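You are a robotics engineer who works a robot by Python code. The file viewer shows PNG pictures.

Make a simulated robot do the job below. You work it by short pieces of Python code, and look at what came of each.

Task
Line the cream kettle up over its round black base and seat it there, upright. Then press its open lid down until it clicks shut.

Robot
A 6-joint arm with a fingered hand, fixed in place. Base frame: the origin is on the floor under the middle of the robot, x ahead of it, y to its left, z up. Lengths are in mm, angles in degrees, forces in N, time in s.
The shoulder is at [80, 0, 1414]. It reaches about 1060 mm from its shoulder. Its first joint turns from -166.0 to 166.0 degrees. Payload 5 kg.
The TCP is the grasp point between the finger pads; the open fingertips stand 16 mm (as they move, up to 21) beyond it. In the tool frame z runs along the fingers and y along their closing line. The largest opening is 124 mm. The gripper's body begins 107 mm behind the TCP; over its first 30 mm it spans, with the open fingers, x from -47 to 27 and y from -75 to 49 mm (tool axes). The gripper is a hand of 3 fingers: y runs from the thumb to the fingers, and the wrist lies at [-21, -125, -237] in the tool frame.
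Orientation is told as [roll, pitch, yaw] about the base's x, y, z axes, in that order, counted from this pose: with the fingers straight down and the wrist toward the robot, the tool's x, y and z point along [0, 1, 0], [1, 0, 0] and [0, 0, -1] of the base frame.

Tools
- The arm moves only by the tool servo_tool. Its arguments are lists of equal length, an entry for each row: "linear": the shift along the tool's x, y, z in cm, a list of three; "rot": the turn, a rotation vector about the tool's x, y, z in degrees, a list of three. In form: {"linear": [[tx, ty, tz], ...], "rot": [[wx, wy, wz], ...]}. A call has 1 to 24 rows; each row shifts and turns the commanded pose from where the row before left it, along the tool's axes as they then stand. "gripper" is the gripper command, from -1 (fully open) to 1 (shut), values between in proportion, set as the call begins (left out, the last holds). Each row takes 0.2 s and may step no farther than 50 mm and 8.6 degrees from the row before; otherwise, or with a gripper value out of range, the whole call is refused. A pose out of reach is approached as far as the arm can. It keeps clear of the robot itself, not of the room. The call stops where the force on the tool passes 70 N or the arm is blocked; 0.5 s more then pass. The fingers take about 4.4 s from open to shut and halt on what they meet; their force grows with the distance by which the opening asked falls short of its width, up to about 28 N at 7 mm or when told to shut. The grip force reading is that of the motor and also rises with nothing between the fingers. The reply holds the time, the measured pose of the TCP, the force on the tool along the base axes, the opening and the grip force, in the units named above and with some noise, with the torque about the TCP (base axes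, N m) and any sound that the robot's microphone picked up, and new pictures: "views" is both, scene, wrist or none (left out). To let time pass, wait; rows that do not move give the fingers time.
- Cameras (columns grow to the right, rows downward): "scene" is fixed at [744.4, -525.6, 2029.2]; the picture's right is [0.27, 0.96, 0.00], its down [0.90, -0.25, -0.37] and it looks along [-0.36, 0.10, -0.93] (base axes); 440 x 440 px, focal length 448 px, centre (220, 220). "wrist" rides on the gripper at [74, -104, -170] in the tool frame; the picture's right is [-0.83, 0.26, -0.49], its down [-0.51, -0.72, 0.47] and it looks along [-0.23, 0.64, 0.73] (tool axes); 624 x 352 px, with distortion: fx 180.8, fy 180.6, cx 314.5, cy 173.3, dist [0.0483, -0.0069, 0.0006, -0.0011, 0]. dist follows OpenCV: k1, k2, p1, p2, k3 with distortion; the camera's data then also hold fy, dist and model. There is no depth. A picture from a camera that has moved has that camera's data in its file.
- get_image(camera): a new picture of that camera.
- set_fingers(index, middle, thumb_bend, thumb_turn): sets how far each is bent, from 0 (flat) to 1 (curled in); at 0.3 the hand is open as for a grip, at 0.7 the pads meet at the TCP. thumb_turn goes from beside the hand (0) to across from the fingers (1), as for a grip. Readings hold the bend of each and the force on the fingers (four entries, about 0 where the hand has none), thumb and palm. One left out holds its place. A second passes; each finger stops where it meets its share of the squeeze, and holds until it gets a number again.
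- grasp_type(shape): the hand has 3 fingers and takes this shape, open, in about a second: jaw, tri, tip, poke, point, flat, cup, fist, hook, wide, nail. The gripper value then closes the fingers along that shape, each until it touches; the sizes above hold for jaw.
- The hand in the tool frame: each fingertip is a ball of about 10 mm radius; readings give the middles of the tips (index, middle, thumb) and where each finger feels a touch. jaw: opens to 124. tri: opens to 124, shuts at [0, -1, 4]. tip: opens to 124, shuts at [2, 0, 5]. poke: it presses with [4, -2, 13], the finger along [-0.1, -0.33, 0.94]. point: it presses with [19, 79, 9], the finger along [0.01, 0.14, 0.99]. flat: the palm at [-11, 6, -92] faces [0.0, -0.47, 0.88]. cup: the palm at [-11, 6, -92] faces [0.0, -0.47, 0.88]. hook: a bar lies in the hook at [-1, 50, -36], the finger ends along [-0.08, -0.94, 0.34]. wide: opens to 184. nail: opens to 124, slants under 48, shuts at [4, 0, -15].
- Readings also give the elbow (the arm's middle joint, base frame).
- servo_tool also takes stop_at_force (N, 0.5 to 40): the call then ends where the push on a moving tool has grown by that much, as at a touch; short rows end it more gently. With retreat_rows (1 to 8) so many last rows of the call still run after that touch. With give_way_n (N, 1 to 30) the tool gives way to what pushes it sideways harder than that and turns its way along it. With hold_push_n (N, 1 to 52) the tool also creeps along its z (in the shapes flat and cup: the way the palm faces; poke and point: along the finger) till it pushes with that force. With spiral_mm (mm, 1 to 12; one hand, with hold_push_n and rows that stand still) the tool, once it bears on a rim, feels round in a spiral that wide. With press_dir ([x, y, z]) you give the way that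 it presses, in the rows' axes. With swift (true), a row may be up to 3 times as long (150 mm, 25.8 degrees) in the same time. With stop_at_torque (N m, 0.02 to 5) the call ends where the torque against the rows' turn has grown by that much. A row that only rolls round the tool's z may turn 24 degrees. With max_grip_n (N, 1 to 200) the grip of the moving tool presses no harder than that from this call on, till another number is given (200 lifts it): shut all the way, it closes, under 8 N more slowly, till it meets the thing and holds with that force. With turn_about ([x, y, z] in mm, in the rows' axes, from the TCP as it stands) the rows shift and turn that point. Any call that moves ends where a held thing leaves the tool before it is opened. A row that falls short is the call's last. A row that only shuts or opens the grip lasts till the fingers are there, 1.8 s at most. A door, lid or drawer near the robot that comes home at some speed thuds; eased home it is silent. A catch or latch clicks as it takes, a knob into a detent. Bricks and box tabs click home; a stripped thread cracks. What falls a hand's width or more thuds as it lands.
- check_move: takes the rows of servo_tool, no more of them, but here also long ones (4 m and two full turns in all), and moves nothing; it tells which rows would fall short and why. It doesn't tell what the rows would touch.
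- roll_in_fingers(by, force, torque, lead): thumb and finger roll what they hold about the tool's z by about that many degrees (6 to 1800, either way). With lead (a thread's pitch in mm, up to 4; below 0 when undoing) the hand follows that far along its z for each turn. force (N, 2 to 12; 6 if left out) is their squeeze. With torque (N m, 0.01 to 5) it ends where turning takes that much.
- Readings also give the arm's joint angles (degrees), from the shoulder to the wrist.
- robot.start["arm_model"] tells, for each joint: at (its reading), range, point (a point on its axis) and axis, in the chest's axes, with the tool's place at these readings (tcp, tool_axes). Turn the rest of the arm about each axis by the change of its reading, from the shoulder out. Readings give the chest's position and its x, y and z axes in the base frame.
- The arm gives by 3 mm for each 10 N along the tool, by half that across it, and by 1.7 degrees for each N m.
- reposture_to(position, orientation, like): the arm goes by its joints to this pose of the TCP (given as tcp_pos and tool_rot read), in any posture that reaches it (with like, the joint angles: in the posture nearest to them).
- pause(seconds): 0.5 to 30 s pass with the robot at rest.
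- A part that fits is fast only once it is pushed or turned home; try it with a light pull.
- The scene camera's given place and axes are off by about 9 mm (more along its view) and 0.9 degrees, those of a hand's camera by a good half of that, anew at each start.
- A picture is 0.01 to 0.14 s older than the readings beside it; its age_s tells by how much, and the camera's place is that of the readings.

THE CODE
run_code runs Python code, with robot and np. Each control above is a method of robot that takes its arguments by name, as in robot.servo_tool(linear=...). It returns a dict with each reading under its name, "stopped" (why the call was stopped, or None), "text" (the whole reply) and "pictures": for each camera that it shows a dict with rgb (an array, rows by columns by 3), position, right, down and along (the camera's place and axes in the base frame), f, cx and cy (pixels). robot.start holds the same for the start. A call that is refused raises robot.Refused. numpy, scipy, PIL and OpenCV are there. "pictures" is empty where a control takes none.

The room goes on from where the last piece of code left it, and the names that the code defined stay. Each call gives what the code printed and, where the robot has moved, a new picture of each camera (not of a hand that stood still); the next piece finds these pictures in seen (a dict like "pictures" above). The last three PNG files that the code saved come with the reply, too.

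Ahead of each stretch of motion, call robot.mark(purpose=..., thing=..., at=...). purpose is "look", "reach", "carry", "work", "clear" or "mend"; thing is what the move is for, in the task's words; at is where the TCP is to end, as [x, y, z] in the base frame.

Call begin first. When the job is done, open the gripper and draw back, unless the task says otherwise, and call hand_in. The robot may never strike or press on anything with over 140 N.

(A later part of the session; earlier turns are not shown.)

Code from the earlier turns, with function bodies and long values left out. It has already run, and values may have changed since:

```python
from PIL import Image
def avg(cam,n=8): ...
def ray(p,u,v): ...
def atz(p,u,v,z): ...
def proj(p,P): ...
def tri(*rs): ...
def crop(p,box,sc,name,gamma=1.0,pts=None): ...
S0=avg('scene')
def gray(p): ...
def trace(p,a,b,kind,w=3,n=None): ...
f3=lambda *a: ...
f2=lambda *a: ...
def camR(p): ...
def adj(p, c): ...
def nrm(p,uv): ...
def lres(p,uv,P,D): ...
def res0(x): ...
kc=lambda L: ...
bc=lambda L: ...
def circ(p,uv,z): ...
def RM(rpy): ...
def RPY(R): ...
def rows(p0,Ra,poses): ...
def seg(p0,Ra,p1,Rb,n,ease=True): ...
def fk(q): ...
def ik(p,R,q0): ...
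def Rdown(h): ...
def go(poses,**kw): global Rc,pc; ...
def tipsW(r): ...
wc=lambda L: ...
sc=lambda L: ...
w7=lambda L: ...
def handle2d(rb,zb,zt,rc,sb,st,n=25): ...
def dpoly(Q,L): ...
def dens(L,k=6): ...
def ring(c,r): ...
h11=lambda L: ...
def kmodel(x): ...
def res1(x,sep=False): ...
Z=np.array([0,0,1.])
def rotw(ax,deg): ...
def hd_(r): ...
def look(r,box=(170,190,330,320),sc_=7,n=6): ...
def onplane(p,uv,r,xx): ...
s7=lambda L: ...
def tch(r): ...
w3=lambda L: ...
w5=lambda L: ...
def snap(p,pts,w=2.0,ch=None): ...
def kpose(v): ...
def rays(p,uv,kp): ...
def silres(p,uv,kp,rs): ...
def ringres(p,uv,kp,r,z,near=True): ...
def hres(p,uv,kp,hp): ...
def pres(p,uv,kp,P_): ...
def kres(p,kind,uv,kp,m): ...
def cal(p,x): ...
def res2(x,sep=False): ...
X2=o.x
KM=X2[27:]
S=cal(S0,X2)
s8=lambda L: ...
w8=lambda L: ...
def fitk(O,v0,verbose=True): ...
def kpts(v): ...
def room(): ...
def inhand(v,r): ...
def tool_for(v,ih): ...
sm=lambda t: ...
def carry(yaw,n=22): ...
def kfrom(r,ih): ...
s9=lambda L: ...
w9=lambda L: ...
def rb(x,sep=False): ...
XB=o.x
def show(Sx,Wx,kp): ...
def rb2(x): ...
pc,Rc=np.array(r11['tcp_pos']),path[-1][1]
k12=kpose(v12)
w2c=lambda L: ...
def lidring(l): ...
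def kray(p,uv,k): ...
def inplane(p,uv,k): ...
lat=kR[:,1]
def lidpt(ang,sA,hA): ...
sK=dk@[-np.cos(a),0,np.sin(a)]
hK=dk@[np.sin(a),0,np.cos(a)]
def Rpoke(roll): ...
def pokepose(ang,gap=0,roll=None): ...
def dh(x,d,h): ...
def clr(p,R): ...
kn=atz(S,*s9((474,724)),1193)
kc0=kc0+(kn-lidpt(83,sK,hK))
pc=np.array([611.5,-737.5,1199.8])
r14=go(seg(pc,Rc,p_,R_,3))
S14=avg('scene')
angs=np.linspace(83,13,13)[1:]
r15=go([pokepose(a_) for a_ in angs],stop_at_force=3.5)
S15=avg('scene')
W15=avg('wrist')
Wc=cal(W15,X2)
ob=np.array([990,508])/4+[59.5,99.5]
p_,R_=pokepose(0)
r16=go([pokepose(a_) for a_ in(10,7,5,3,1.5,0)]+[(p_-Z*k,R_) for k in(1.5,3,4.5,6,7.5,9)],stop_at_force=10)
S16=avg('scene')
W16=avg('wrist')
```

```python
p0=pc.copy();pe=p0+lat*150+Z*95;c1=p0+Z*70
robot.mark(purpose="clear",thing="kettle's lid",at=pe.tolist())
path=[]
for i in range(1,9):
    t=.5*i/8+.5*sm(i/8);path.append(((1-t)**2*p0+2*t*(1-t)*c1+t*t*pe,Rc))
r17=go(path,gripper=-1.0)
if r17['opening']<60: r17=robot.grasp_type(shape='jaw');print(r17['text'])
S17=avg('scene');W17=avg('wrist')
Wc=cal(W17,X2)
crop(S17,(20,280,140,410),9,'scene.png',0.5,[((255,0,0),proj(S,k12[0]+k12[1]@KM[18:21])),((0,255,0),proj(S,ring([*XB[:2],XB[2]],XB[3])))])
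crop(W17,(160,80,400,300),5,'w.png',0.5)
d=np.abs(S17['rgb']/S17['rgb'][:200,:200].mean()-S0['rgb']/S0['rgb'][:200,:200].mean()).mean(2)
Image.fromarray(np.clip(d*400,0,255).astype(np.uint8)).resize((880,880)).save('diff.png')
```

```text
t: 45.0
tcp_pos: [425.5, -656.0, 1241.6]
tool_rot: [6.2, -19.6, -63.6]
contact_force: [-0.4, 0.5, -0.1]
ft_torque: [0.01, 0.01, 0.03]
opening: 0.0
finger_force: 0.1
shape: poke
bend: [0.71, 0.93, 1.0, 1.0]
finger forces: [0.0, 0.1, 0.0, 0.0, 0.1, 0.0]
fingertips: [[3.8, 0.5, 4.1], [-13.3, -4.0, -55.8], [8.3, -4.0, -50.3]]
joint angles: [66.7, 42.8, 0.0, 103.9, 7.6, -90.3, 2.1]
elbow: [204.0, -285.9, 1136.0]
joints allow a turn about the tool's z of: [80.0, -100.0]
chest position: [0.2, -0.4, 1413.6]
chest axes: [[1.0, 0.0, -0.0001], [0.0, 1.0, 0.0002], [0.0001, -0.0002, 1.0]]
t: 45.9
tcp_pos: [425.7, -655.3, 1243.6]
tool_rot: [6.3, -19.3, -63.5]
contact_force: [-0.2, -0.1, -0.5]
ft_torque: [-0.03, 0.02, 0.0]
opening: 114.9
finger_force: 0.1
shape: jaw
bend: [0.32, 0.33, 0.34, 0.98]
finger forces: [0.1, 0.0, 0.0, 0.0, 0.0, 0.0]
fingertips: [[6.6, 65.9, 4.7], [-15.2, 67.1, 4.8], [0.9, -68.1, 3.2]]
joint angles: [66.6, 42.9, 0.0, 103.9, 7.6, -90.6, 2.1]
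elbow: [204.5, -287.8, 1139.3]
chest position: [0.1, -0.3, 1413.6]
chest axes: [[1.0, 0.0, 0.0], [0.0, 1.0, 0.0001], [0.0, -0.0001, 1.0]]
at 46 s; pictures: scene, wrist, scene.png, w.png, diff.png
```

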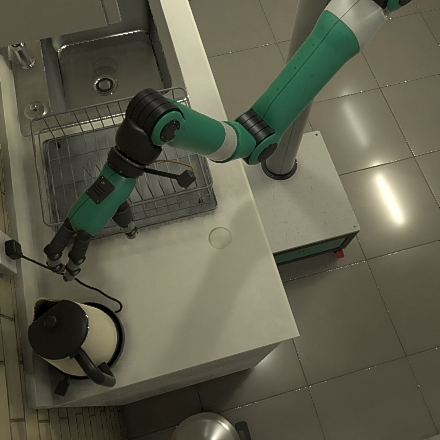

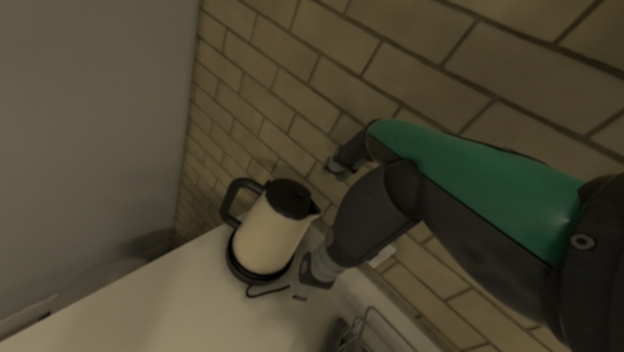

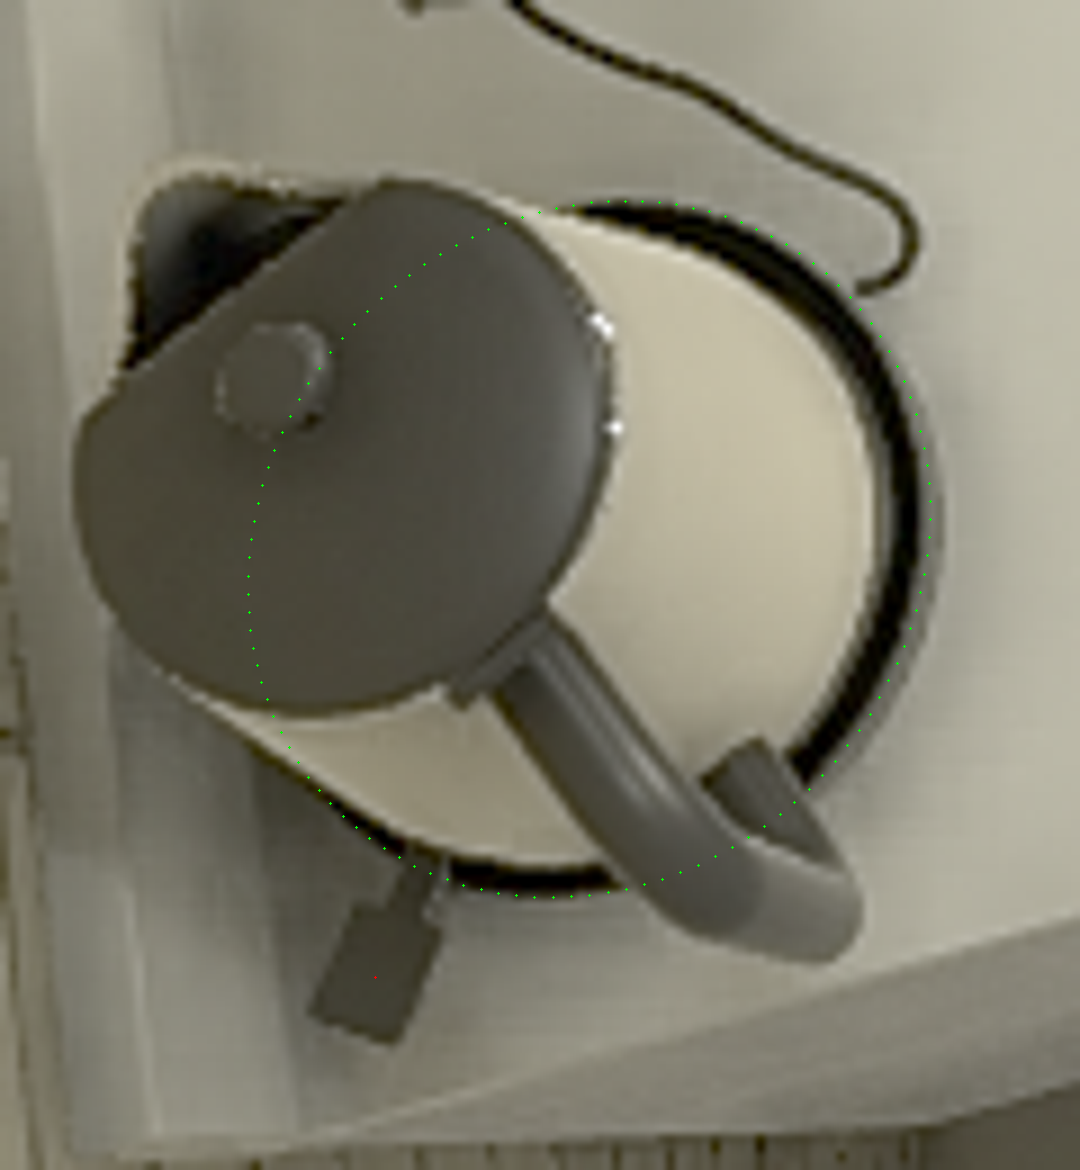

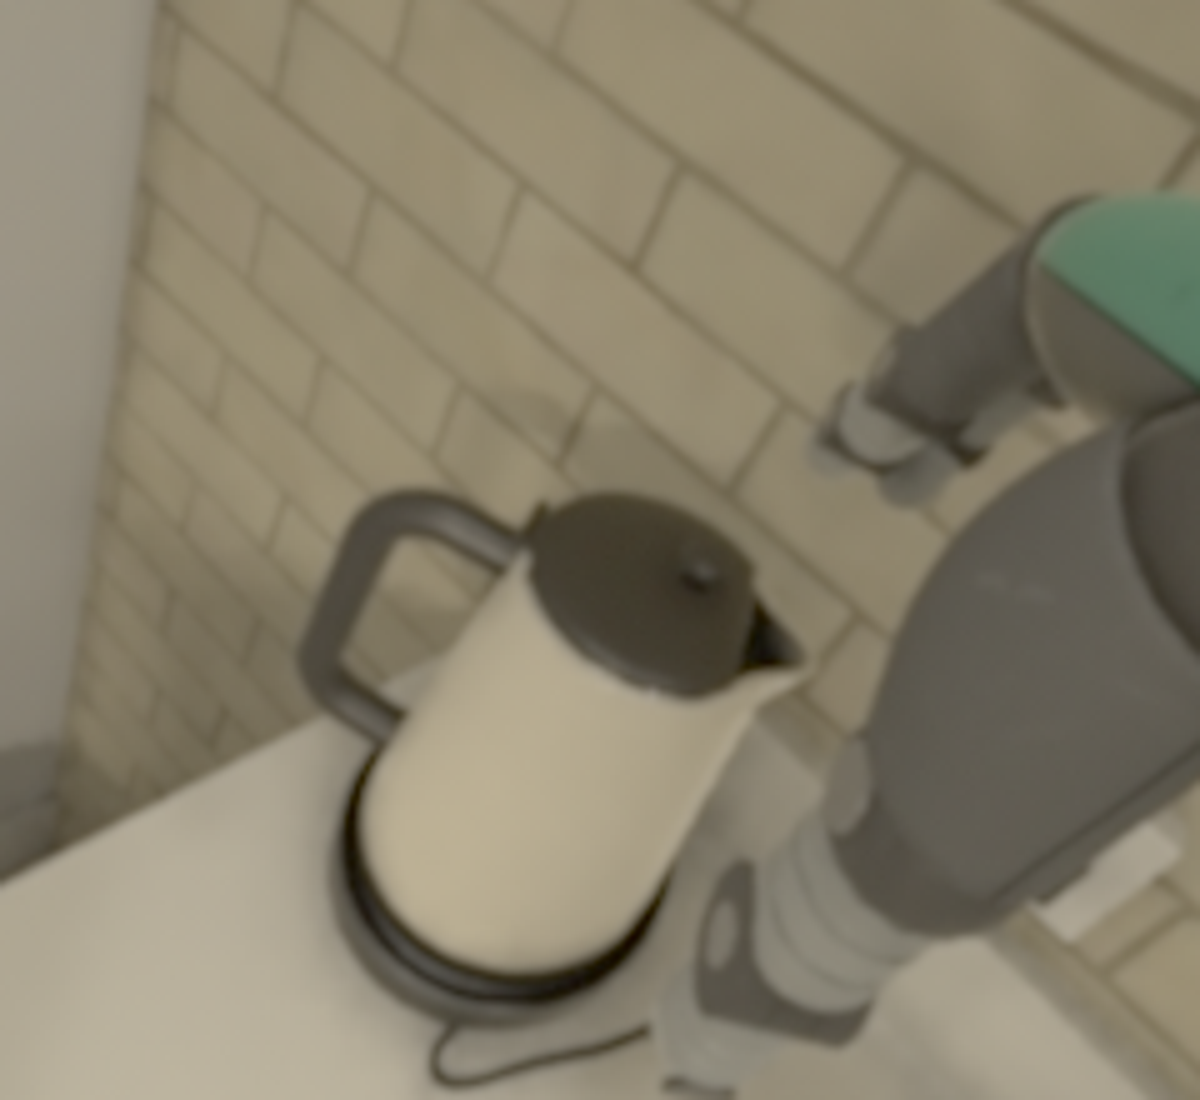

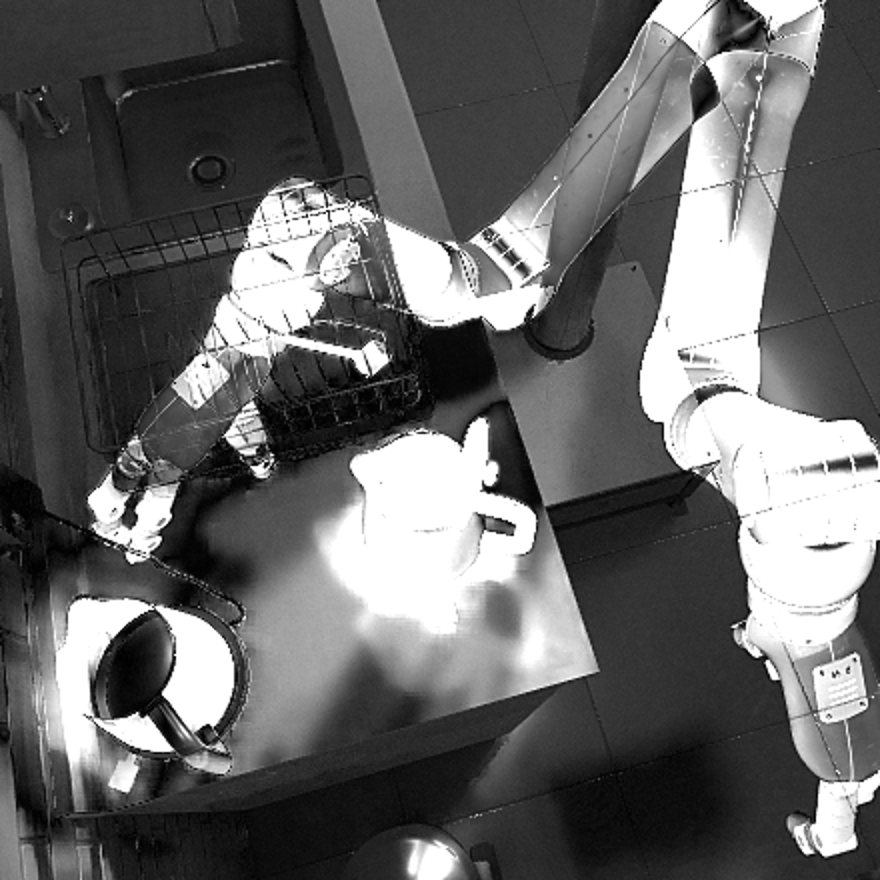

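Request:
hand_in()

```text
Handed in.
```

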